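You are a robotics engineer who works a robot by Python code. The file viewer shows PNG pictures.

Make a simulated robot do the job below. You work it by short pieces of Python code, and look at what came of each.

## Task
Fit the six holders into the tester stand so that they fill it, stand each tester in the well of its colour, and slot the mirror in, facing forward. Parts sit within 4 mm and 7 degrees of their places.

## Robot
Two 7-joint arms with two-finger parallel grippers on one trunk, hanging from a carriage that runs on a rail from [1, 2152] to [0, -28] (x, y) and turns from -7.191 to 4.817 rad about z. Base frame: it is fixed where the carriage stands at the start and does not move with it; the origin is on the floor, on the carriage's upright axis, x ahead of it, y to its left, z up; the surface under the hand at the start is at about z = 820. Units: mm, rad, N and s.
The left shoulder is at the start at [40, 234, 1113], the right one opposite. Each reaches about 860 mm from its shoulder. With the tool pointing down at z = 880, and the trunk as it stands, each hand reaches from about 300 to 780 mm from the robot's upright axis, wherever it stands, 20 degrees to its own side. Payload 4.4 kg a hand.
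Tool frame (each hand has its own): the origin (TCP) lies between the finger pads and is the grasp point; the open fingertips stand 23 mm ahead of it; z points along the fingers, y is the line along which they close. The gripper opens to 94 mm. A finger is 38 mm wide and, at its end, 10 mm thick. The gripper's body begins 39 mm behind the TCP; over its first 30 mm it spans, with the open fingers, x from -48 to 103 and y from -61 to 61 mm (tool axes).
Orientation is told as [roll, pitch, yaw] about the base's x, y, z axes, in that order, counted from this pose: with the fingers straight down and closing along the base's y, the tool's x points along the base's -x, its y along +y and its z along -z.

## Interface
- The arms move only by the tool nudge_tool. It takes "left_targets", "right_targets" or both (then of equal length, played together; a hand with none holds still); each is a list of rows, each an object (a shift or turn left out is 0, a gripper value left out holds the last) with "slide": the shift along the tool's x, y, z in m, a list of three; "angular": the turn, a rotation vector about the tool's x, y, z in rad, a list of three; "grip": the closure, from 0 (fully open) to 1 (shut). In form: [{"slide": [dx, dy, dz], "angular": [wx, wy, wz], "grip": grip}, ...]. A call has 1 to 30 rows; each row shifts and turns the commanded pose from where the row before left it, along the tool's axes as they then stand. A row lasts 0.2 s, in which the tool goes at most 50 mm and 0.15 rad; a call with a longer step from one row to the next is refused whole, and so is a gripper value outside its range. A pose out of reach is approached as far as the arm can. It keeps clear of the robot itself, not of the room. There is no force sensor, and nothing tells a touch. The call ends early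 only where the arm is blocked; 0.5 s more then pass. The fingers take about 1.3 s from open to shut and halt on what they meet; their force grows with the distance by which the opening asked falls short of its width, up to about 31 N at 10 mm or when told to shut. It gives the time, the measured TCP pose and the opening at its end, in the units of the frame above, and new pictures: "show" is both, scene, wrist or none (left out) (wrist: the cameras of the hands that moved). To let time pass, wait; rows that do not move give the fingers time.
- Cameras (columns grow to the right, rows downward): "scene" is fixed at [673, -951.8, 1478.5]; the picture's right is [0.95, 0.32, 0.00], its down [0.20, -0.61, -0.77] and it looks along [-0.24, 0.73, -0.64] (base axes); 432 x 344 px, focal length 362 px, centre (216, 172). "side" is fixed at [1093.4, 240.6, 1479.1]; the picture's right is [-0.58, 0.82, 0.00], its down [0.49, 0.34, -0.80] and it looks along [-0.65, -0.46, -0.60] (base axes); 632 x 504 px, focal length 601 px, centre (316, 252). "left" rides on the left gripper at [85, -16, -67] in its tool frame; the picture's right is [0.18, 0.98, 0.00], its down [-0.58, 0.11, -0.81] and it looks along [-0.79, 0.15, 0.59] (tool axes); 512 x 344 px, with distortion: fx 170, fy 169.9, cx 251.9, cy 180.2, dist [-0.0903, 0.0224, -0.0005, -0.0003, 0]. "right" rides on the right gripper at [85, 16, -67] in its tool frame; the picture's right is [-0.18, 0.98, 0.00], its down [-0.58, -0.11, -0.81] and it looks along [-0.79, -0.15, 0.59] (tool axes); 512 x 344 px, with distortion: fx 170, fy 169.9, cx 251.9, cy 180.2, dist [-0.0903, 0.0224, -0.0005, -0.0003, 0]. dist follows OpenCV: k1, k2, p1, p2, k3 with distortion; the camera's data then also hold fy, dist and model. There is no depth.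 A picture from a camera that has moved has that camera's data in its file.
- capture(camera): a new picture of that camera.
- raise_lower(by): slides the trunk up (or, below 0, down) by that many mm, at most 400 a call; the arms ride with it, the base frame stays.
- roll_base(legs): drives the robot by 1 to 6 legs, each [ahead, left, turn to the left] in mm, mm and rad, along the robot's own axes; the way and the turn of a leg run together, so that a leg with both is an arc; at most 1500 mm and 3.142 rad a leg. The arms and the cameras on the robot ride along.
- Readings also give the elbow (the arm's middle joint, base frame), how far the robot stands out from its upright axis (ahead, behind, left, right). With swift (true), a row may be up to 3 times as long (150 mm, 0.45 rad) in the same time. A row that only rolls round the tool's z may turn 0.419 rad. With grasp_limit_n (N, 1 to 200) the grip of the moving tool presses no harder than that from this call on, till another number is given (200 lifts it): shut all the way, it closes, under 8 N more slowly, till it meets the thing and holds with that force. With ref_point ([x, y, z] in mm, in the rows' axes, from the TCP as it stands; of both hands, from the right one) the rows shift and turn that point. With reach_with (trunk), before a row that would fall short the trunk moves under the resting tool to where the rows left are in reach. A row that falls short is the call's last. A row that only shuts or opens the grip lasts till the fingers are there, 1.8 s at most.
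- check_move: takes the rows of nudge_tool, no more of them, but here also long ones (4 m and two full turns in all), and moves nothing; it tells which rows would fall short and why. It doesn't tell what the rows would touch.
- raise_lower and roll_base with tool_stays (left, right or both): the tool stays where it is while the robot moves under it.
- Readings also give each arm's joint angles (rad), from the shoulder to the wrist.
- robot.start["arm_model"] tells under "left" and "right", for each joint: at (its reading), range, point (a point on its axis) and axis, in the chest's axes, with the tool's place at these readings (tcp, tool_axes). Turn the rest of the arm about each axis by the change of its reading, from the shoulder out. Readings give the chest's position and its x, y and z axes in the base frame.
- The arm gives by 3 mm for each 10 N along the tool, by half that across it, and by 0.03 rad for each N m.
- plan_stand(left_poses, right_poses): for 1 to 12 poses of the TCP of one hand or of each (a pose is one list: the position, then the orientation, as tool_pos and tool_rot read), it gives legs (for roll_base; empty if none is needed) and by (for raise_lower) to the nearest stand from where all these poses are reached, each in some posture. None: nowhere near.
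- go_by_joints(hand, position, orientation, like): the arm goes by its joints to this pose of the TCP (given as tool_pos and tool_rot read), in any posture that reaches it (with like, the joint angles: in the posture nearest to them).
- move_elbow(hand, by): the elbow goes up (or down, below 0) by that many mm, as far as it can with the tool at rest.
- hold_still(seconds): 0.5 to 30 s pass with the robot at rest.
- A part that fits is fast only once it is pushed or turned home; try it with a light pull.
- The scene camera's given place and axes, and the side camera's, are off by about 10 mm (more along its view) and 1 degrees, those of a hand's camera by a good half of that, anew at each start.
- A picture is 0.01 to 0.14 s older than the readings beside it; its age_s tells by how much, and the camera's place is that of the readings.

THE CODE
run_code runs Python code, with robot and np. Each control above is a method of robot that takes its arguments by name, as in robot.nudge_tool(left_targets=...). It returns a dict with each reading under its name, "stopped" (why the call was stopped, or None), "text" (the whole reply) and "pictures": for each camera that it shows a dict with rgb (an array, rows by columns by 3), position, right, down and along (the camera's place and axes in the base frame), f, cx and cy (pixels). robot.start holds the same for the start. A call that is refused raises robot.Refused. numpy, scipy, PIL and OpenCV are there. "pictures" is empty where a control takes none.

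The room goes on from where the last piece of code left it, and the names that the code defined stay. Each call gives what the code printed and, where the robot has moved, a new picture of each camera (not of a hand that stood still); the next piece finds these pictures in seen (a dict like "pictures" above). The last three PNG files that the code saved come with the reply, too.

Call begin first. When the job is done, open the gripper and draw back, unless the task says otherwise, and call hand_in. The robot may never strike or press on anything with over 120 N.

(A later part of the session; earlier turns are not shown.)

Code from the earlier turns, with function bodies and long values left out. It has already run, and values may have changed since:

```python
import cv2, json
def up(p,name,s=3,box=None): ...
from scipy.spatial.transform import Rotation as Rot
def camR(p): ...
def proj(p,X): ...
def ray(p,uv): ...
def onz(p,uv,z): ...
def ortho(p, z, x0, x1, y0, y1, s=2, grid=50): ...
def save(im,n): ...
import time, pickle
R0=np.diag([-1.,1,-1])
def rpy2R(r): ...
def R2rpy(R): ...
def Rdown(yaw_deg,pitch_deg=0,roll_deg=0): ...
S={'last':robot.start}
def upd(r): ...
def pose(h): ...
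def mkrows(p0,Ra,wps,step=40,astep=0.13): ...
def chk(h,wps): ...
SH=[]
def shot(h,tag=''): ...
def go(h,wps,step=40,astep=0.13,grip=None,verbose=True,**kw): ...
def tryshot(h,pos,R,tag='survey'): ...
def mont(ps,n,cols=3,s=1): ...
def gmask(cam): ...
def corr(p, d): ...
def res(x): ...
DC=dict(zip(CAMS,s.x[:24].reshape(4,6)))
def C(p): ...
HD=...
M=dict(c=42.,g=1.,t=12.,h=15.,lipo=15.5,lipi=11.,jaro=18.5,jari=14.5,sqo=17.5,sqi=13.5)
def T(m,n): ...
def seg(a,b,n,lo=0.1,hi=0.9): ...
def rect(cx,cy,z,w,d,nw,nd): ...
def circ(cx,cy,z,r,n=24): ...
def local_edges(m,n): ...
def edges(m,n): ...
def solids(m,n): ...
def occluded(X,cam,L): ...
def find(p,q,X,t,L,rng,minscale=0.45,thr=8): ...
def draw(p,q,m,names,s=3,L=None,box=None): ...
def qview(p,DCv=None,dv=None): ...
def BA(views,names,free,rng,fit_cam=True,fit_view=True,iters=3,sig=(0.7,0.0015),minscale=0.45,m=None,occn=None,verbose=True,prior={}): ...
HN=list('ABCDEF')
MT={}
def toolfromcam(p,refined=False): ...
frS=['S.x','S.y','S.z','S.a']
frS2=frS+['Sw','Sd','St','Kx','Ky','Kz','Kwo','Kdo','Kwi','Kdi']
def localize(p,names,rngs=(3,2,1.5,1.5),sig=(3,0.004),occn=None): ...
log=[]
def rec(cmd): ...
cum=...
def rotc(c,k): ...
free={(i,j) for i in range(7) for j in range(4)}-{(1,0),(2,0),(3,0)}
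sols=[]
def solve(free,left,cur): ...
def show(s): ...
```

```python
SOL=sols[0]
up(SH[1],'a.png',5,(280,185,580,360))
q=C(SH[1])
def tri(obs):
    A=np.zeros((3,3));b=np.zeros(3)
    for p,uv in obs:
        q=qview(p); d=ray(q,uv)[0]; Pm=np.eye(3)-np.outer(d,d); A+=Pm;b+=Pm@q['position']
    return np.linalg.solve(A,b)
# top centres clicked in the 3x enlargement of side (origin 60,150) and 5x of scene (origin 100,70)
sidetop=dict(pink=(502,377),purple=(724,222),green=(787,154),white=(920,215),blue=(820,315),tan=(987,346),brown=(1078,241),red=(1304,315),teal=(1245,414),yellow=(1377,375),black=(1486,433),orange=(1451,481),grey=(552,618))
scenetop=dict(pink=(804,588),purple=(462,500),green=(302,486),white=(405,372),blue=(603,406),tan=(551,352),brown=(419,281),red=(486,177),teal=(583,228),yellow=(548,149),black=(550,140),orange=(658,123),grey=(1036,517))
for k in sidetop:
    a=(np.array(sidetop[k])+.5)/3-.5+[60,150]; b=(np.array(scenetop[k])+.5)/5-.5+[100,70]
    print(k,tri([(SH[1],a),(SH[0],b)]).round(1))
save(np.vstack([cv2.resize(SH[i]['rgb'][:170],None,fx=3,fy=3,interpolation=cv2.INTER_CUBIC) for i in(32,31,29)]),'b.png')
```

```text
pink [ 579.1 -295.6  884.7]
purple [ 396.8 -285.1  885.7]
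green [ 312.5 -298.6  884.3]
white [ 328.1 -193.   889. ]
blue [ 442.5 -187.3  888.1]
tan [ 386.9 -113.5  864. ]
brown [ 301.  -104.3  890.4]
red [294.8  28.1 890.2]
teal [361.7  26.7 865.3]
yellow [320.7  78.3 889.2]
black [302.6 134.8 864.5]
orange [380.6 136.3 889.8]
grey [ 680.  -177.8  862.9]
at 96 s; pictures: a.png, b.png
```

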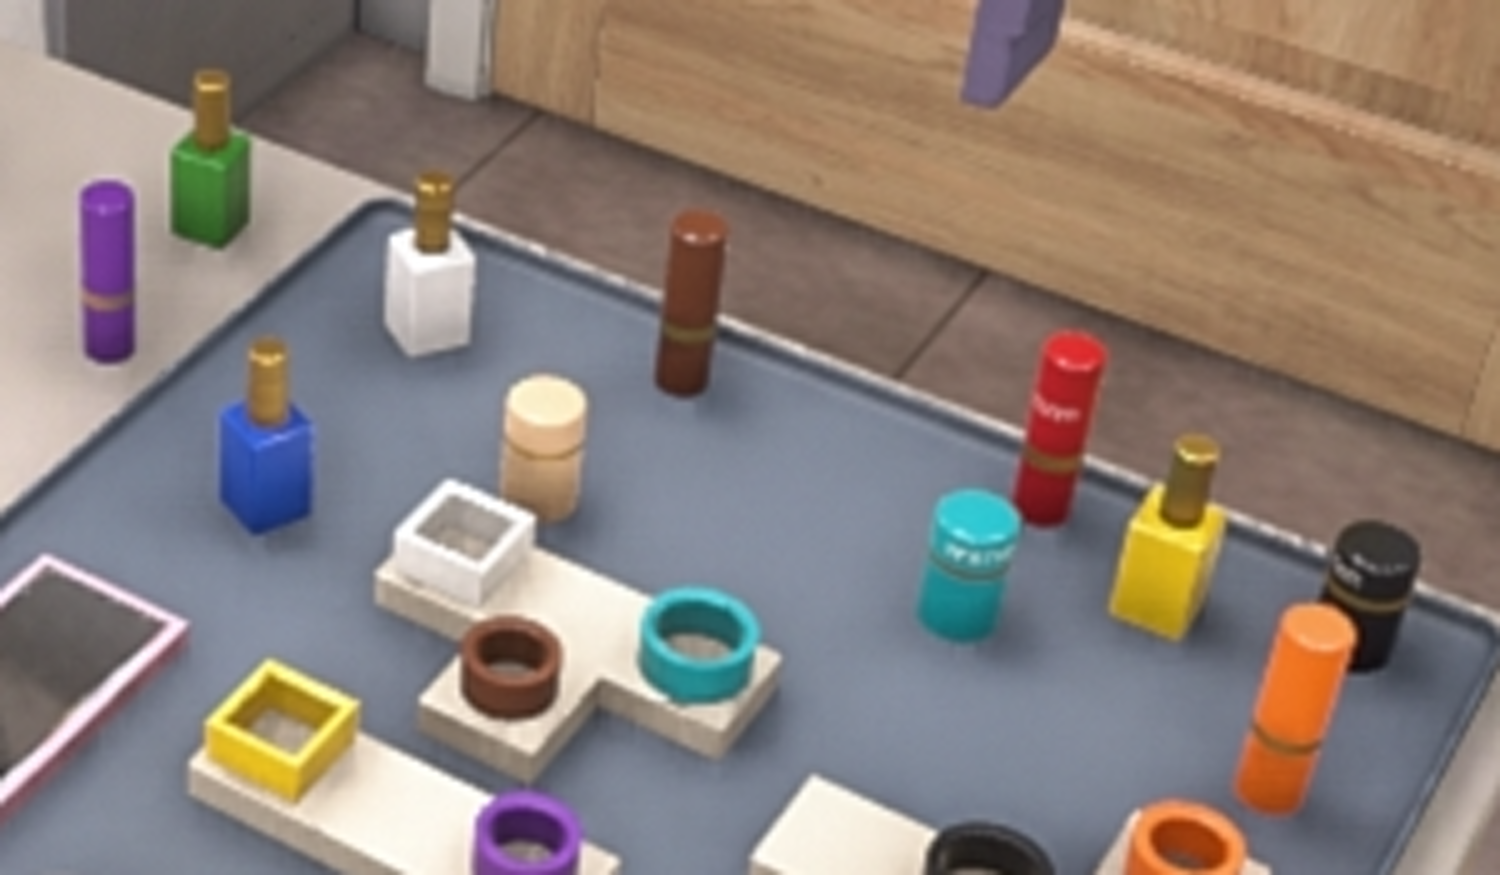

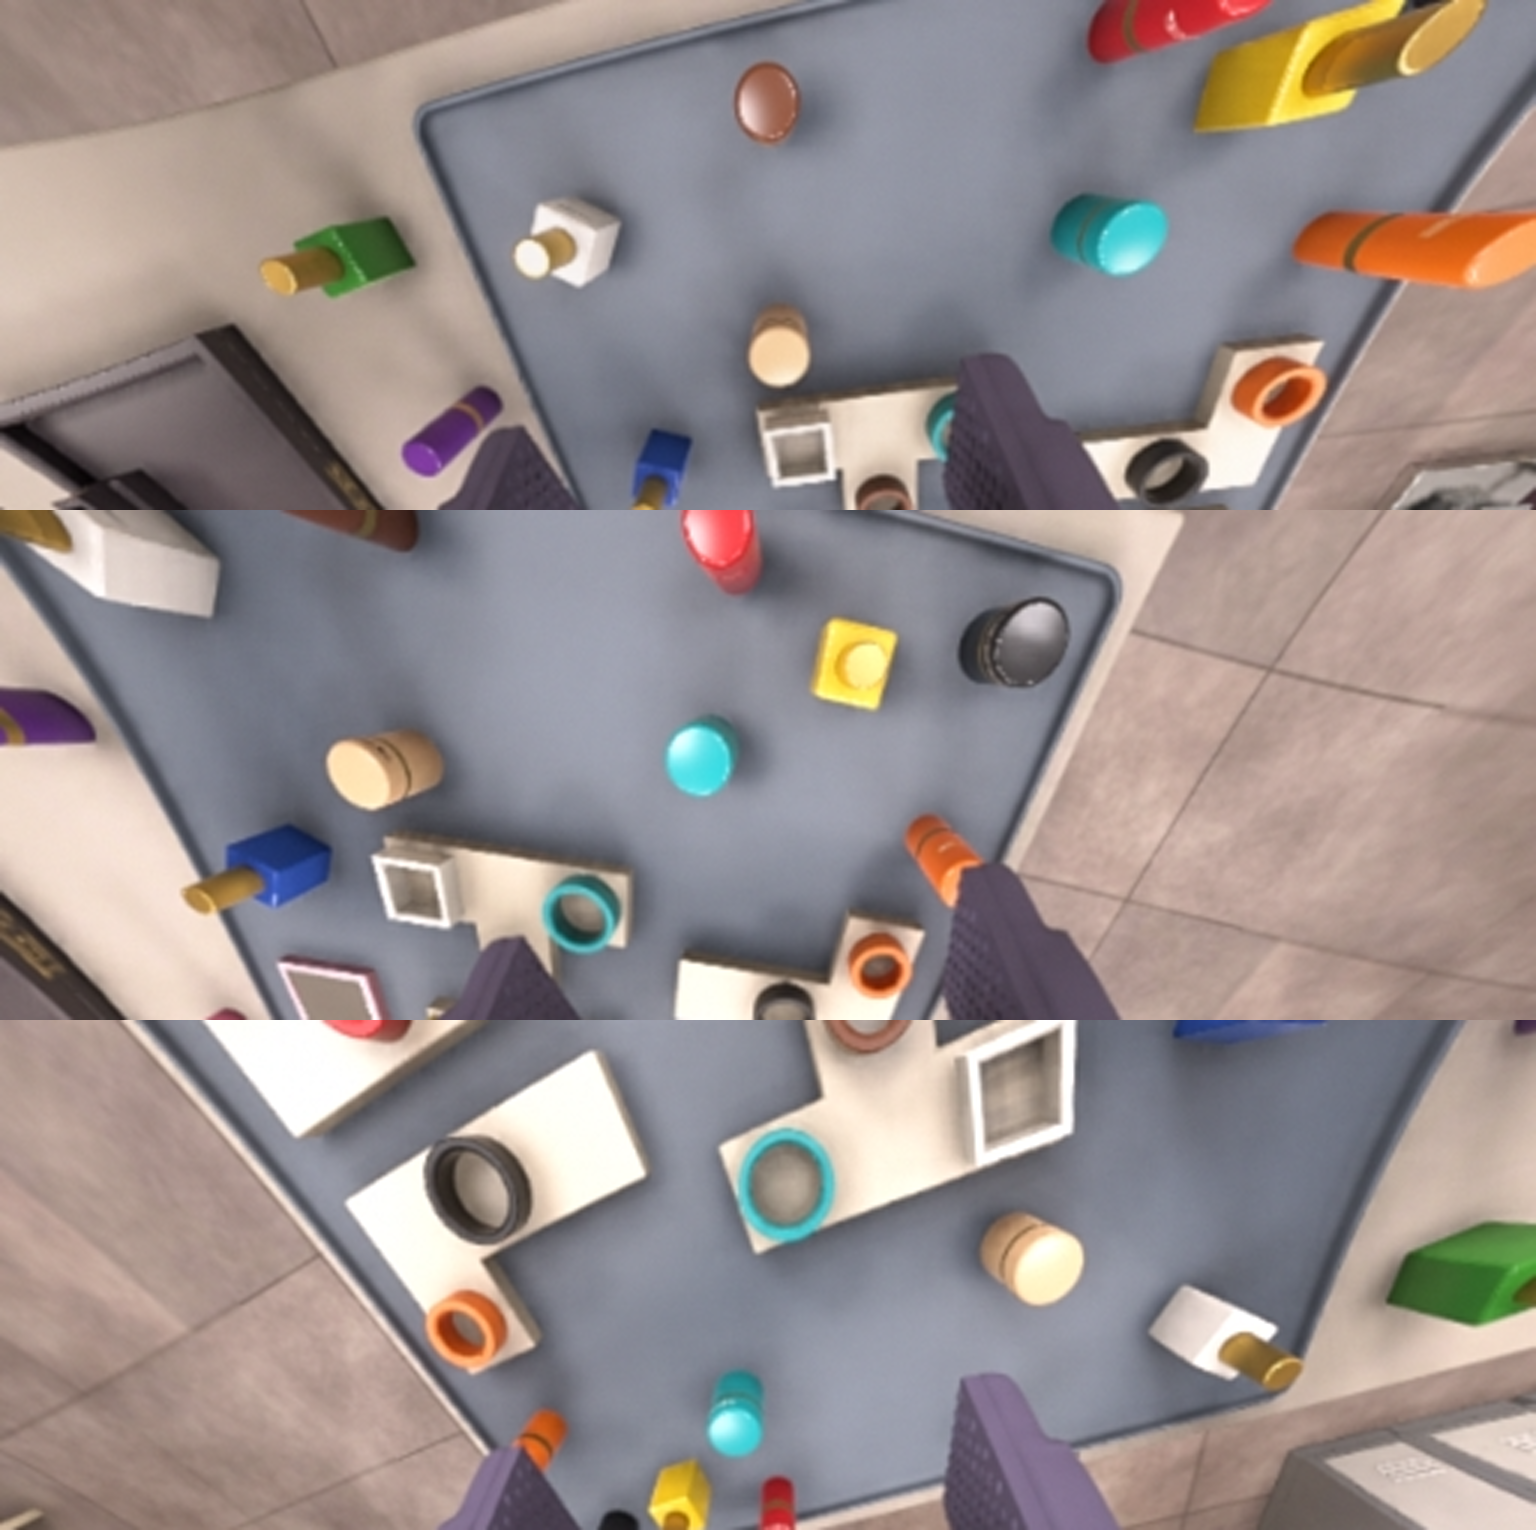

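```python
TY={w:ty for n in HD for w,(c,ty) in HD[n]['wells'].items()}
HOF={w:n for n in HD for w in HD[n]['wells']}
TN=list(TY)
M.update(dict(lipR=9.,lipH=66.,jarR=12.,jarH=40.,sqR=11.,sqH=38.,capR=6.3,capH=65.,Sb=22.5,Sf=12.,Bz=0.,Bd=20.5,Mf=3.5,Mw=55.,Md=29.))
M['Ky']=-63.5
for k in sidetop:
    a=(np.array(sidetop[k])+.5)/3-.5+[60,150]; b=(np.array(scenetop[k])+.5)/5-.5+[100,70]; X=tri([(SH[1],a),(SH[0],b)])
    M.update({k+'.x':X[0],k+'.y':X[1],k+'.z':820. if k in('pink','purple','green') else 824.,k+'.a':0.,k+'.rx':0.,k+'.ry':0.})
M['white.a']=np.radians(50);M['blue.a']=np.radians(60);M['green.a']=np.radians(0);M['yellow.a']=np.radians(5)
def cylsil(c,r,z0,z1,bottom=True,nv=8,top=True):
    d=np.hypot(c[0],c[1]); ph=np.arctan2(c[1],c[0]); al=np.arccos(min(1,r/max(d,1e-6))); E=[]
    for s in(-1,1):
        a=ph+s*al; E.append(seg([r*np.cos(a),r*np.sin(a),z0],[r*np.cos(a),r*np.sin(a),z1],nv))
    if top:
        a=np.linspace(ph+al+.15,ph+2*np.pi-al-.15,9); E.append((np.c_[(r-.3)*np.cos(a),(r-.3)*np.sin(a),np.full(9,z1-.3)],np.c_[-np.sin(a),np.cos(a),0*a]))
    if bottom:
        a=np.linspace(ph-al*.85,ph+al*.85,7); E.append((np.c_[(r-.3)*np.cos(a),(r-.3)*np.sin(a),np.full(7,z0+.3)],np.c_[-np.sin(a),np.cos(a),0*a]))
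    return E
def boxedges(w,d,z0,z1,nw,nd,nv,cx=0,cy=0):
    E=rect(cx,cy,z1,w,d,nw,nd)+rect(cx,cy,z0,w,d,nw,nd)
    for sx in(-1,1):
        for sy in(-1,1): E.append(seg([cx+sx*w,cy+sy*d,z0],[cx+sx*w,cy+sy*d,z1],nv))
    return E
_le=local_edges if '_le' not in globals() else _le
_so=solids if '_so' not in globals() else _so
def ledges(m,n,c):
    if n in TY:
        ty=TY[n]
        if ty=='sq': E=boxedges(m['sqR'],m['sqR'],0,m['sqH'],4,4,6)+cylsil(c,m['capR'],m['sqH'],m['capH'],False,5)
        else: E=cylsil(c,m[ty+'R'],0,m[ty+'H'])
    elif n=='S':
        E=[_le(m,n)]+rect(0,0,-m['Sb'],m['Sw']+m['St'],m['Sd']+m['St'],30,18)+rect(0,0,-m['Sf'],m['Sw'],m['Sd'],30,18)
        y=m['Ky']+m['Bd']
        E+=[seg([m['Kx']-m['Kwo'],y,z],[m['Kx']+m['Kwo'],y,z],12) for z in(m['Bz'],-m['Sf'])]
    elif n=='M':
        E=[_le(m,n)]+rect(0,0,-m['Mt'],m['Mw'],m['Md'],12,7)
    elif n in HD:
        X,t=_le(m,n); k=X[:,2]==0; E=[(X,t),(X[k]-[0,0,m['t']],t[k])]
    return np.vstack([e[0] for e in E]),np.vstack([e[1] for e in E])
def edges(m,n,cam):
    R,o=T(m,n); X,t=ledges(m,n,R.T@(cam-o)); return X@R.T+o,t@R.T
def solids(m,n):
    R,o=T(m,n); e=0.35
    if n in TY:
        ty=TY[n]
        if ty=='sq': return [('box',R,o,(0,0),(m['sqR']-e,)*2,(e,m['sqH']-e)),('cyl',R,o,(0,0),(m['capR']-.6,)*2,(m['sqH'],m['capH']-.6))]
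        return [('cyl',R,o,(0,0),(m[ty+'R']-.6,)*2,(.6,m[ty+'H']-.6))]
    if n=='M': return [('box',R,o,(0,0),(m['Mw']-e,m['Md']-e),(-m['Mt']+e,-e))]
    if n in HD:
        c=m['c']; L=[]; cs=HD[n]['cells']; hh=c/2-m['g']-.1
        for (i,j) in cs:
            L.append(('box',R,o,(i*c,j*c),(hh,hh),(-m['t']+.1,-.1)))
            for di,dj in((1,0),(0,1)):
                if (i+di,j+dj) in cs: L.append(('box',R,o,((i+di/2)*c,(j+dj/2)*c),(hh,hh),(-m['t']+.1,-.1)))
        for w,((i,j),ty) in HD[n]['wells'].items():
            L.append(('box' if ty=='sq' else 'cyl',R,o,(i*c,j*c),(m[ty+'o']+.7,)*2,(0,m['h']-0.05)))
        return L
    L=[('box',R,o,(m['Kx'],m['Ky']),(m['Kwo']+.5,m['Kdo']+.5),(-10,m['Kz']-0.05)),('box',R,o,(m['Kx'],m['Ky']),(m['Kwo']-.1,m['Bd']-.1),(-m['Sb'],m['Bz']-.1))]
    w,d,t=m['Sw'],m['Sd'],m['St']
    for s in(-1,1):
        L+=[('box',R,o,(s*(w+t/2),0),(t/2-.1,d+t-.1),(-m['Sb']+.1,-.1)),('box',R,o,(0,s*(d+t/2)),(w+t-.1,t/2-.1),(-m['Sb']+.1,-.1))]
    L.append(('box',R,o,(0,0),(w+1,d+1),(-m['Sb']+.1,-m['Sf']-.1)))
    return L
GM={}
for cam,poly in dict(right=[[85,344],[108,275],[110,220],[385,200],[392,270],[420,344]],left=[[105,344],[120,265],[136,235],[140,183],[355,199],[364,250],[385,344]]).items():
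    g=np.zeros((344,512),np.uint8); cv2.fillPoly(g,[np.array(poly)],1); GM[cam]=cv2.dilate(g,np.ones((5,5),np.uint8))
def fingers(p):
    if p['cam'] not in GM: return []
    tp,tR=toolfromcam(p,True); g=p['gap']/2; L=[]
    for s in(-1,1):
        L+=[('box',tR,tp,(0,s*(g+5.3)),(20.5,6.5),(-10,24.5)),('box',tR,tp,(0,s*(g+8)),(20.5,9),(-40,6)),('box',tR,tp,(0,s*(g+9)),(23,12),(-45,-22))]
    return L
def BA(views,names,free,rng,fit_cam=False,fit_view=True,iters=3,sig=(0.7,0.0015),minscale=0.45,m=None,occn=None,verbose=True,prior={},thr=8):
    m=M if m is None else m
    L=sum([solids(m,n) for n in (occn or names)],[])
    def allX(mm,cam,nm):
        e=[edges(mm,n,cam) for n in nm]; return np.vstack([a[0] for a in e]),np.vstack([a[1] for a in e]),np.concatenate([[k]*len(a[0]) for k,a in enumerate(e)])
    O=[]
    for p in views:
        q=qview(p); X,t,who=allX(m,q['position'],names)
        idx,uv,n=find(p,q,X,t,L+fingers(p),rng,minscale,thr)
        if len(idx)>5: O.append((p,idx,uv,n,who))
    if not O: print('no edges'); return None
    cams=sorted(set(o[0]['cam'] for o in O)) if fit_cam else []
    vs=[k for k,o in enumerate(O) if o[0]['cam'] in GM] if fit_view else []
    N=len(free)+6*len(cams)+6*len(vs); eps=np.array([.01]*3+[1e-5]*3)
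    for it in range(iters):
        H=np.zeros((N,N)); b=np.zeros(N); allr=[]
        for k,(p,idx,uv,n,who) in enumerate(O):
            q=qview(p); f0=lambda qq,XX:((proj(qq,XX)-uv)*n).sum(1)
            X=allX(m,q['position'],names)[0]
            r=f0(q,X[idx]); allr.append(r)
            G=np.stack([(f0(q,X[idx]+np.eye(3)[a]*.01)-r)/.01 for a in range(3)],1)
            J=np.zeros((len(idx),N))
            for a,f in enumerate(free):
                mm=dict(m); e=1e-5 if f[-2:] in('.a','rx','ry') else .01; mm[f]+=e
                if '.' in f:
                    ob=f.split('.')[0]; sel=who==names.index(ob)
                    if not sel[idx].any(): continue
                    X2=X.copy(); X2[sel]=edges(mm,ob,q['position'])[0]
                else: X2=allX(mm,q['position'],names)[0]
                J[:,a]=((X2-X)[idx]*G).sum(1)/e
            if p['cam'] in cams or k in vs:
                Jc=np.stack([(f0(corr(q,np.eye(6)[a]*eps[a]),X[idx])-r)/eps[a] for a in range(6)],1)
            if p['cam'] in cams: o=len(free)+6*cams.index(p['cam']); J[:,o:o+6]=Jc
            if k in vs: o=len(free)+6*len(cams)+6*vs.index(k); J[:,o:o+6]=Jc
            sc=max(0.5,rng*0.4); w=1/(1+(r/sc)**2)**2/(0.8**2)
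            H+=J.T@(J*w[:,None]); b-=J.T@(r*w)
        for a,f in enumerate(free):
            H[a,a]+=(20 if f[-2:] in('.a','rx','ry') else 0.05)
            if f in prior: H[a,a]+=1/prior[f][1]**2; b[a]-=(m[f]-prior[f][0])/prior[f][1]**2
        for a,c in enumerate(cams):
            o=len(free)+6*a; w=1/np.array([10]*3+[.02]*3)**2; H[range(o,o+6),range(o,o+6)]+=w; b[o:o+6]-=w*DC[c]
        for a,k in enumerate(vs):
            o=len(free)+6*len(cams)+6*a; w=1/np.array([sig[0]]*3+[sig[1]]*3)**2; H[range(o,o+6),range(o,o+6)]+=w; b[o:o+6]-=w*O[k][0].get('dv',np.zeros(6))
        d=np.linalg.solve(H,b)
        for a,f in enumerate(free): m[f]+=float(d[a])
        for a,c in enumerate(cams): DC[c]=DC[c]+d[len(free)+6*a:][:6]
        for a,k in enumerate(vs): O[k][0]['dv']=O[k][0].get('dv',np.zeros(6))+d[len(free)+6*len(cams)+6*a:][:6]
    r=np.concatenate(allr)
    if verbose: print('n',len(r),'med',np.median(abs(r)).round(3))
    return dict(n=len(r),med=float(np.median(abs(r))),inl=int((abs(r)<.5).sum()),sd=np.sqrt(np.diag(np.linalg.inv(H)))[:len(free)])
def draw(p,names,s=3,box=None,m=None,occn=None):
    m=M if m is None else m; q=qview(p)
    im=cv2.resize(p['rgb'],None,fx=s,fy=s,interpolation=cv2.INTER_CUBIC)
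    L=sum([solids(m,n) for n in (occn or names)],[])+fingers(p)
    for n in names:
        X,t=edges(m,n,q['position']); vis=~occluded(X,q['position'],L)
        for a,b in zip(proj(q,(X-t*.8)[vis]),proj(q,(X+t*.8)[vis])):
            if max(abs(a).max(),abs(b).max())<2000 and np.linalg.norm(a-b)<30:
                cv2.line(im,tuple((((a+.5)*s-.5)*16).astype(int)),tuple((((b+.5)*s-.5)*16).astype(int)),(0,255,0),1,cv2.LINE_AA,4)
    if box: im=im[box[1]*s:box[3]*s,box[0]*s:box[2]*s]
    return im
ALL=HN+['S','M']+TN
M0=dict(M)
t0=time.time()
frT=[k+s for k in TN for s in('.x','.y')]+[k+'.a' for k in TN if TY[k]=='sq']
for rng in(3,3,2): BA(SH,TN,frT,rng,fit_view=False,occn=ALL)
frT2=frT+[k+'.z' for k in('pink','brown')]*0+['lipR','lipH','jarR','jarH','sqR','sqH','capR','capH']
for rng in(2,1.5): BA(SH,TN,frT2,rng,fit_view=False,occn=ALL)
print({k:round(float(M[k]),2) for k in frT2},time.time()-t0)
save(np.vstack([draw(SH[i],TN,box=(0,0,512,170),occn=ALL) for i in(32,31,21)]),'a.png')
```

```text
n 3908 med 0.625
n 3977 med 0.53
n 3879 med 0.469
n 3872 med 0.329
n 3905 med 0.296
{'orange.x': 380.02, 'orange.y': 136.47, 'black.x': 302.22, 'black.y': 135.62, 'red.x': 294.84, 'red.y': 29.14, 'blue.x': 443.96, 'blue.y': -185.55, 'tan.x': 387.94, 'tan.y': -112.26, 'pink.x': 581.0, 'pink.y': -294.03, 'green.x': 314.66, 'green.y': -297.53, 'teal.x': 360.99, 'teal.y': 27.89, 'white.x': 329.36, 'white.y': -192.09, 'brown.x': 301.66, 'brown.y': -103.16, 'purple.x': 398.76, 'purple.y': -283.75, 'yellow.x': 319.84, 'yellow.y': 78.9, 'grey.x': 680.52, 'grey.y': -175.11, 'blue.a': 1.1, 'green.a': 0.1, 'white.a': 0.95, 'yellow.a': -0.02, 'lipR': 9.67, 'lipH': 67.77, 'jarR': 12.44, 'jarH': 42.58, 'sqR': 11.46, 'sqH': 37.88, 'capR': 6.57, 'capH': 66.59} 13.851697444915771
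at 96 s; pictures: a.png
```

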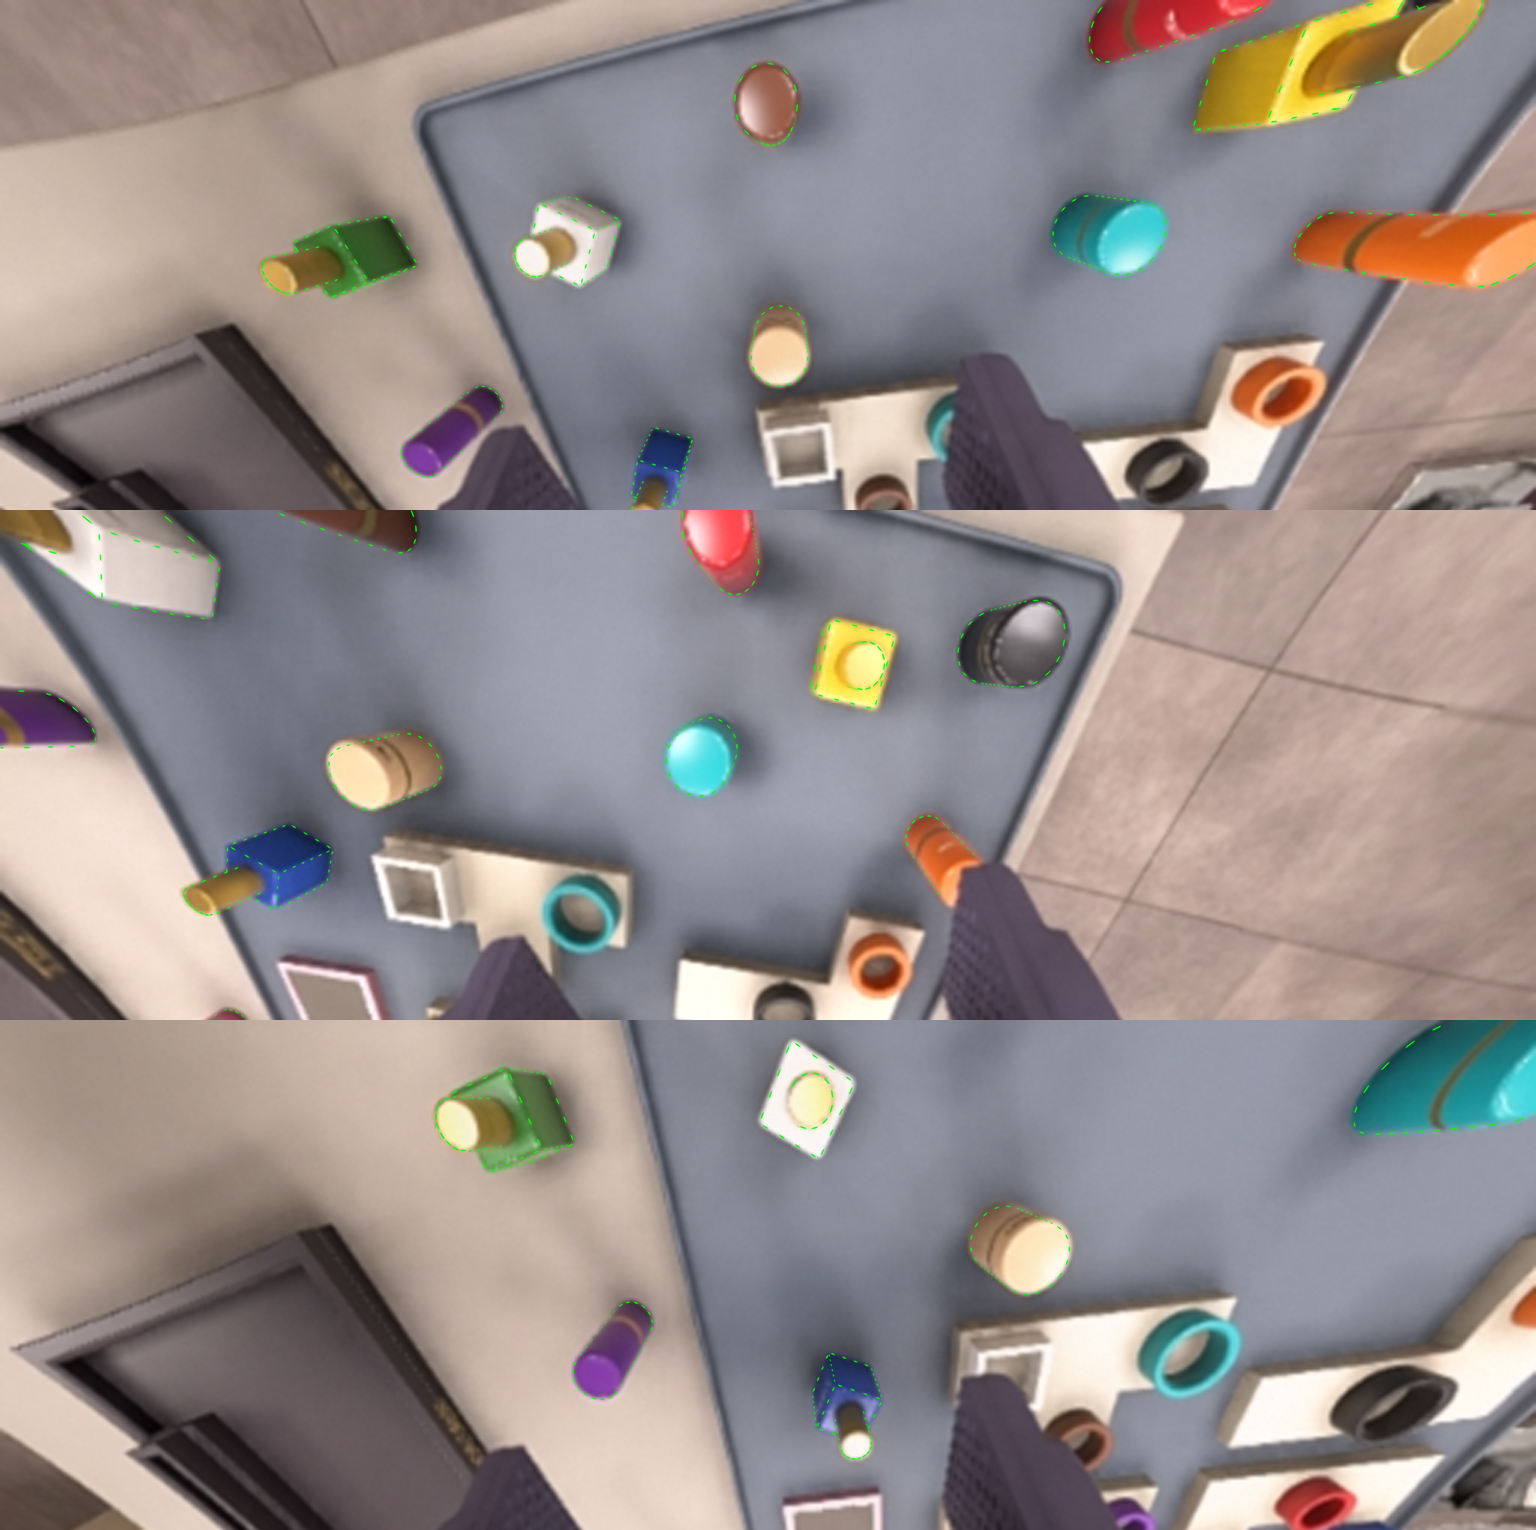

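```python
go('right',[([560,-30,990],Rdown(0)),([520,-420,990],Rdown(0))])
n1=len(SH)
for pos,R in [([470,-490,930],Rdown(5,20)),([560,-490,930],Rdown(5,15)),([460,-560,930],Rdown(-85,20)),([560,-520,930],Rdown(-85,15)),([460,-490,930],Rdown(95,20)),([560,-450,930],Rdown(95,15)),([420,-500,930],Rdown(170,10))]:
    tryshot('right',pos,R)
SV=SH[14:21]+SH[n1:]
SH[16]['dv']=np.r_[camR(SH[16])@(SH[16]['tp']+SH[16]['tR']@MT['right'][0]-SH[16]['position']),0,0,0]
for rng in(4,3,2): BA(SV,['S'],[],rng,sig=(2,0.002),occn=ALL)
frS2=frS+['Sw','Sd','St','Kx','Ky','Kz','Kwo','Kdo','Kwi','Kdi','Sb','Sf','Bz','Bd']
for rng in(2.5,2,1.5,1.5): BA(SV+[SH[1],SH[23],SH[22],SH[32],SH[21]],['S'],frS2,rng,sig=(1.,0.0015),occn=ALL)
print({k:round(float(M[k]),3) for k in frS2})
for p in SV: print((qview(p)['position']-C(p)['position']).round(1),p['dv'][3:].round(4))
save(np.vstack([draw(SH[i],['S'],box=(0,0,512,200)) for i in(16,n1,n1+2)]),'a.png')
save(np.vstack([draw(SH[i],['S'],box=(0,0,512,200)) for i in(n1+4,n1+6)]),'b.png')
```

```text
right at [ 519.4 -421.9  990.9] err [-0.6 -1.9  0.9] [ 0.34 -0.23 -0.29] gap 94.1 q [1.845, 1.129, -1.836, 1.676, 1.686, -1.536, 0.534] elb [217.6, -559.8, 1161.2] chest 1115.3
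right at [ 470.1 -490.4  931.1] err [ 0.1 -0.4  1.1] [-0.1  -0.07  0.42] gap 94.1 q [1.747, 1.164, -1.906, 1.539, 1.735, -1.737, 0.262] elb [214.8, -568.5, 1138.8] chest 1115.3
right at [ 562.5 -486.9  930.1] err [2.5 3.1 0.1] [-0.25  0.28 -0.18] gap 94.1 q [1.728, 0.935, -1.95, 1.175, 1.785, -1.644, 0.117] elb [282.4, -520.5, 1143.8] chest 1115.2
right at [ 458.  -560.8  929.7] err [-2.  -0.8 -0.3] [ 0.02 -0.27 -0.18] gap 94.1 q [1.71, 1.386, -1.834, 1.429, 1.965, -1.47, 1.482] elb [138.1, -596.3, 1117.1] chest 1114.9
right at [ 561.5 -521.   930. ] err [ 1.5 -1.   0. ] [-0.04 -0.06  0.13] gap 94.1 q [1.688, 1.086, -1.857, 1.166, 1.958, -1.435, 1.508] elb [241.8, -552.5, 1131.7] chest 1116.5
right at [ 459.6 -488.7  931.4] err [-0.4  1.3  1.4] [ 0.1  -0.42 -0.13] gap 94.1 q [1.864, 1.286, -2.012, 1.895, 1.292, -1.562, -1.037] elb [169.6, -586.1, 1139.7] chest 1113.7
right at [ 560.6 -451.   929.9] err [ 0.6 -1.  -0.1] [-0.47  0.01 -0.19] gap 94.1 q [1.758, 1.009, -1.941, 1.545, 1.433, -1.478, -1.114] elb [262.3, -534.5, 1149.5] chest 1120.8
right at [ 421.1 -500.8  929.5] err [ 1.1 -0.8 -0.5] [0.3  0.39 0.09] gap 94.1 q [1.789, 1.527, -1.866, 1.974, 1.452, -1.358, -2.506] elb [85.9, -608.5, 1116.7] chest 1114.1
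n 2875 med 0.552
n 2864 med 0.482
n 2834 med 0.451
n 3256 med 0.308
n 3163 med 0.249
n 3127 med 0.203
n 3156 med 0.186
{'S.x': 494.783, 'S.y': -486.814, 'S.z': 843.004, 'S.a': 0.095, 'Sw': 147.64, 'Sd': 84.429, 'St': 9.647, 'Kx': -41.255, 'Ky': -62.825, 'Kz': 19.258, 'Kwo': 60.797, 'Kdo': 11.334, 'Kwi': 56.628, 'Kdi': 7.513, 'Sb': 22.671, 'Sf': 12.348, 'Bz': 2.75, 'Bd': 19.934}
[1.1 0.4 0.2] [-0.0002  0.0003  0.0001]
[-0.2 -0.5  0.2] [-0.0001 -0.0003 -0.0003]
[-0.4 -1.9  0.3] [-0.0009 -0.0007 -0.0007]
[-0.2 -0.3  0.6] [-0.0003  0.0003  0.0001]
[ 0.6  0.5 -0.3] [-0.0005 -0.     -0.0005]
[-0.4  1.   0. ] [-0.0003  0.0003 -0.    ]
[ 0.2 -0.3  0.3] [ 0.0002 -0.0001 -0.0005]
[-0.   0.7 -0.5] [ 0.0001  0.0003 -0.    ]
[-0.1 -0.1 -0.3] [-0.0004 -0.0003  0.0004]
[-0.5  0.6  0.2] [ 0.0001 -0.0001 -0.0003]
[-0.2 -0.6  0.8] [-0.0006 -0.0005  0.0002]
[-0.6  0.2 -0.9] [0.0002 0.0008 0.0001]
[-0.4 -0.1 -0.6] [0.0002 0.0002 0.0001]
[-1.7  0.3  1.3] [-0.0012  0.0003 -0.0002]
at 123 s; pictures: scene, right, side, a.png, b.png
```

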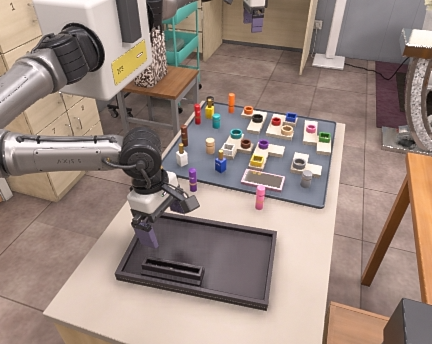

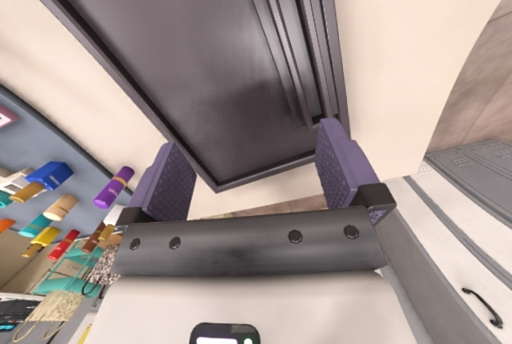

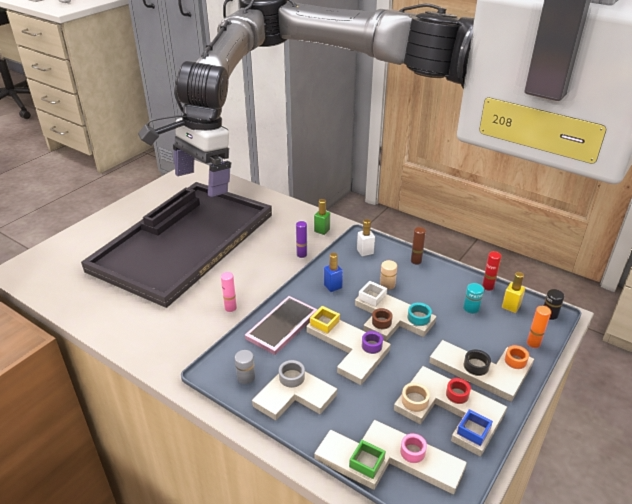

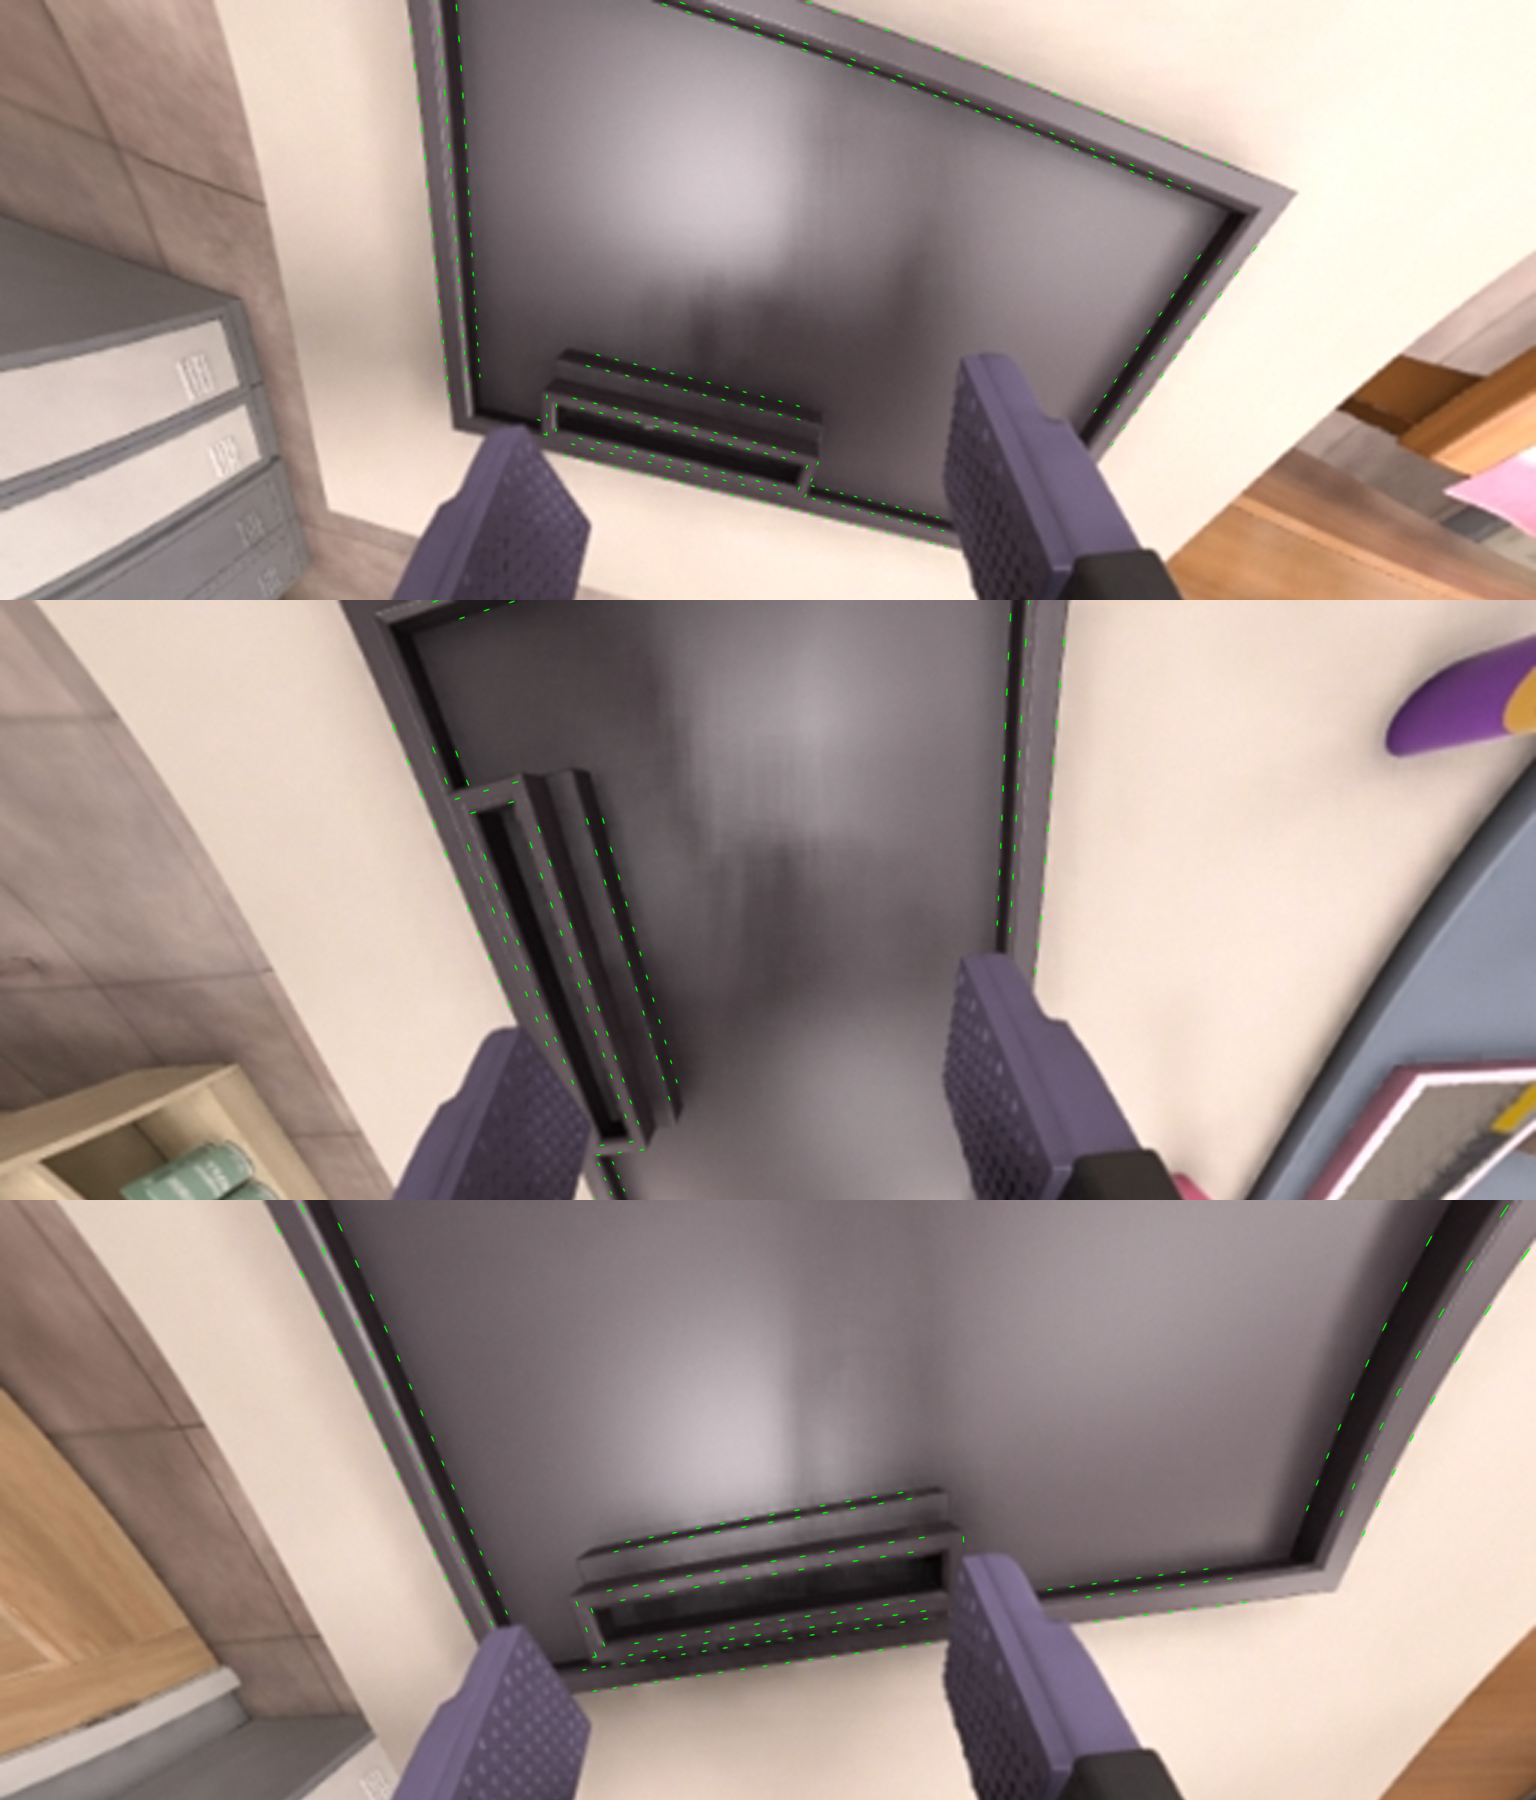

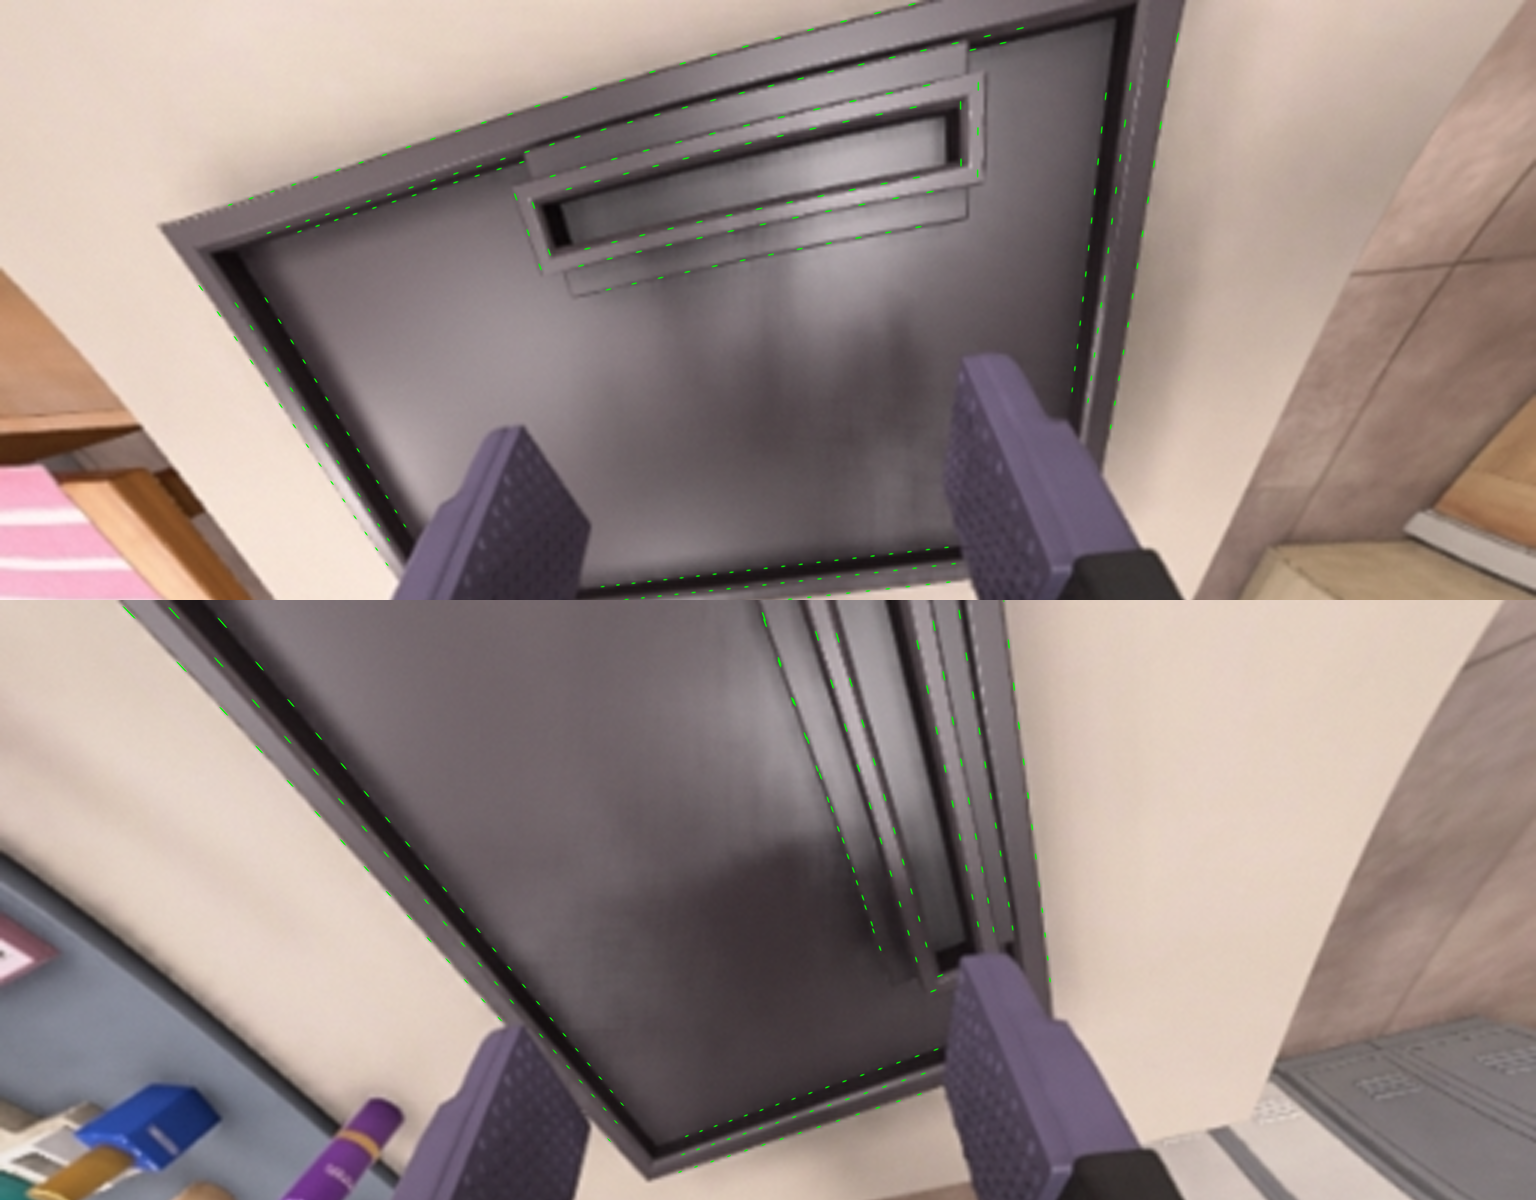

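```python
for rng in(2,1.5): BA(SH[:34],HN+['M'],['t','Mt','Mw','Md','Mf','M.x','M.y','M.z','M.a'],rng,fit_view=False,occn=ALL)
print({k:round(M[k],2) for k in ['t','Mt','Mw','Md','Mf','M.x','M.y','M.z','M.a']})
go('right',[([450,-450,990],Rdown(90)),([480,-380,1000],Rdown(0))])
r=upd(robot.roll_base(legs=[[0,0,0.26]])); print(r['text'])
def wellpos(w,placed=False,m=None):
    m=M if m is None else m; n=HOF[w]; c=HD[n]['wells'][w][0]
    if placed: o,a=target(n); R=Rot.from_euler('z',a).as_matrix()
    else: R,o=T(m,n)
    return o+R@np.array([c[0]*42.,c[1]*42.,0])
def target(n):
    k,o=SOL[n]; R,s=T(M,'S'); return s+R@np.array([(o[0]-3)*42.,(o[1]-1.5)*42.,0]), M['S.a']+k*np.pi/2
for w,y in[('green',5),('blue',0),('black',0),('white',0),('grey',-90),('grey',90)]:
    print(w,y,end=' '); chk('right',[(wellpos(w)+[0,0,100],Rdown(y)),(wellpos(w)+[0,0,25],Rdown(y))])
for w,y in[('green',-85),('blue',185),('black',95),('white',5),('yellow',95)]:
    print('placed',w,y,end=' '); chk('right',[(wellpos(w,True)+[0,0,100],Rdown(y/2)),(wellpos(w,True)+[0,0,25],Rdown(y))])
for w in('black','red','orange'): print(w,end=' '); chk('right',[([M[w+'.x'],M[w+'.y'],960],Rdown(30)),([M[w+'.x'],M[w+'.y'],870],Rdown(30))])
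```

```text
n 15304 med 0.194
n 15116 med 0.19
{'t': 12.64, 'Mt': 9.38, 'Mw': 53.31, 'Md': 27.38, 'Mf': 0.68, 'M.x': np.float64(566.59), 'M.y': np.float64(-194.1), 'M.z': np.float64(833.65), 'M.a': np.float64(-0.0)}
right at [ 478.7 -378.   999.7] err [-1.3  2.  -0.3] [-0.11 -0.06  0.23] gap 94.1 q [1.925, 1.157, -1.88, 1.883, 1.707, -1.545, 0.7] elb [206.3, -565.5, 1166.8] chest 1114.1
t: 130.0
left_tool_pos: [263.8, 480.6, 1060.6]
left_tool_rot: [0.003, -0.005, 0.788]
left_finger_gap: 94.0
left_joint angles: [1.417, 1.37, -1.052, 2.152, 1.747, -1.895, 1.33]
left_elbow: [-13.1, 613.8, 1115.2]
right_tool_pos: [559.1, -243.5, 1000.1]
right_tool_rot: [0.0, -0.002, 0.263]
right_finger_gap: 94.1
right_joint angles: [1.925, 1.159, -1.88, 1.885, 1.705, -1.545, 0.698]
right_elbow: [345.0, -492.9, 1165.0]
trunk travel left (down, up): [-251.0, 519.0]
robot x, y, heading: [-0.9, 2.0, 0.259]
stands out: [532.0, 94.0, 671.0, 641.0]
chest position: [0.9, 0.5, 1114.1]
chest axes: [[0.9667, 0.2559, 0.0], [-0.2559, 0.9667, 0.0002], [0.0001, -0.0002, 1.0]]
green 5 every row is in reach
blue 0 every row is in reach
black 0 every row is in reach
white 0 every row is in reach
grey -90 every row is in reach
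grey 90 every row is in reach
placed green -85 every row is in reach
placed blue 185 every row is in reach
placed black 95 every row is in reach
placed white 5 every row is in reach
placed yellow 95 every row is in reach
black every row is in reach
red every row is in reach
orange every row is in reach
at 130 s; pictures: scene, right, left, side
```

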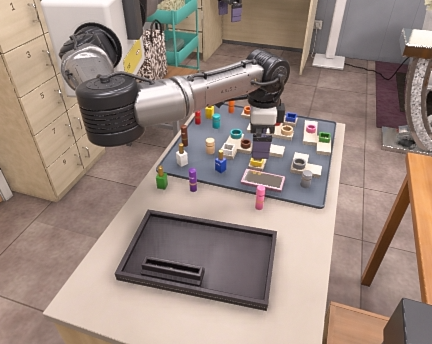

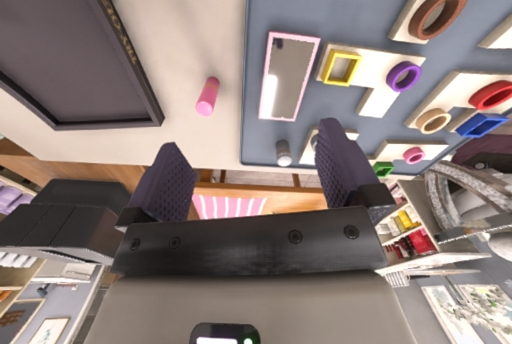

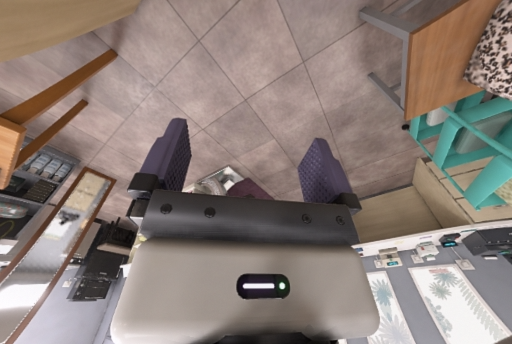

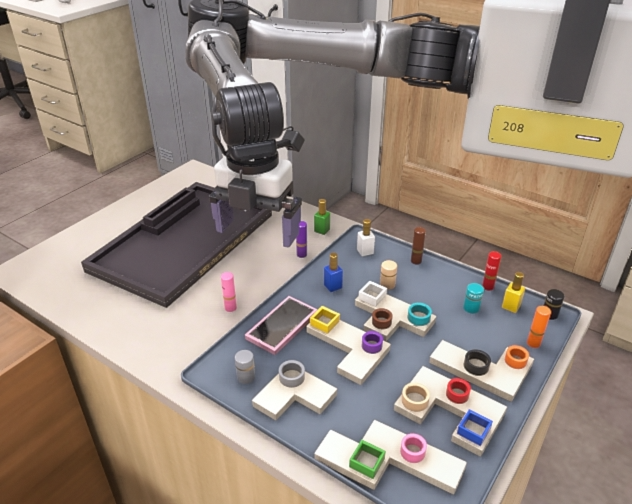

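```python
def P3(n): return [n+'.x',n+'.y',n+'.a']
ps=shot('side'); pr=shot('right')
q=qview(ps); a=onz(q,[[200+688/4,250+352/4]],852.7)[0]; b=onz(q,[[200+500/4,250+263/4]],852.7)[0]
M['E.x'],M['E.y']=a[:2]; M['E.a']=np.arctan2(a[1]-b[1],a[0]-b[0])-np.pi/2
for rng in(3,2,1.5): BA([ps,pr],HN,P3('E'),rng,occn=ALL)
print([round(M[k],3) for k in P3('E')],pr['dv'].round(3))
save(ortho(qview(SH[23]),833.5,500,635,-235,-155,10,grid=10),'a.png')
save(draw(ps,ALL,box=(70,170,570,504)),'b.png')
def G(gap): return float(np.clip(1-gap/94.,0,1))
w=wellpos('white'); go('right',[([w[0],w[1],960],Rdown(0)),([w[0],w[1],925],Rdown(0))],grip=G(48))
p=shot('right')
for rng in(3,2,1.5): BA([p],HN+TN,[],rng,sig=(2,.003),occn=ALL)
print(toolfromcam(p,True)[0],p['tp'])
save(draw(p,ALL,box=(0,0,512,220)),'c.png')
```

```text
n 1290 med 0.194
n 1286 med 0.182
n 1282 med 0.182
[np.float64(537.502), np.float64(-54.093), np.float64(0.004)] [-1.047 -0.562 -1.149  0.001  0.    -0.001]
right at [ 442.  -110.6  925.1] err [-1.3 -1.1  0.1] [-0.29 -0.23  0.11] gap 48.6 q [1.792, 0.929, -1.927, 2.251, 1.557, -1.354, 1.562] elb [409.3, -428.5, 1159.9] chest 1114.8
n 644 med 0.235
n 642 med 0.218
n 638 med 0.215
[ 442.132119   -110.66991755  925.30046619] [ 442.  -110.6  925.1]
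at 132 s; pictures: scene, right, side, a.png, b.png, c.png
```

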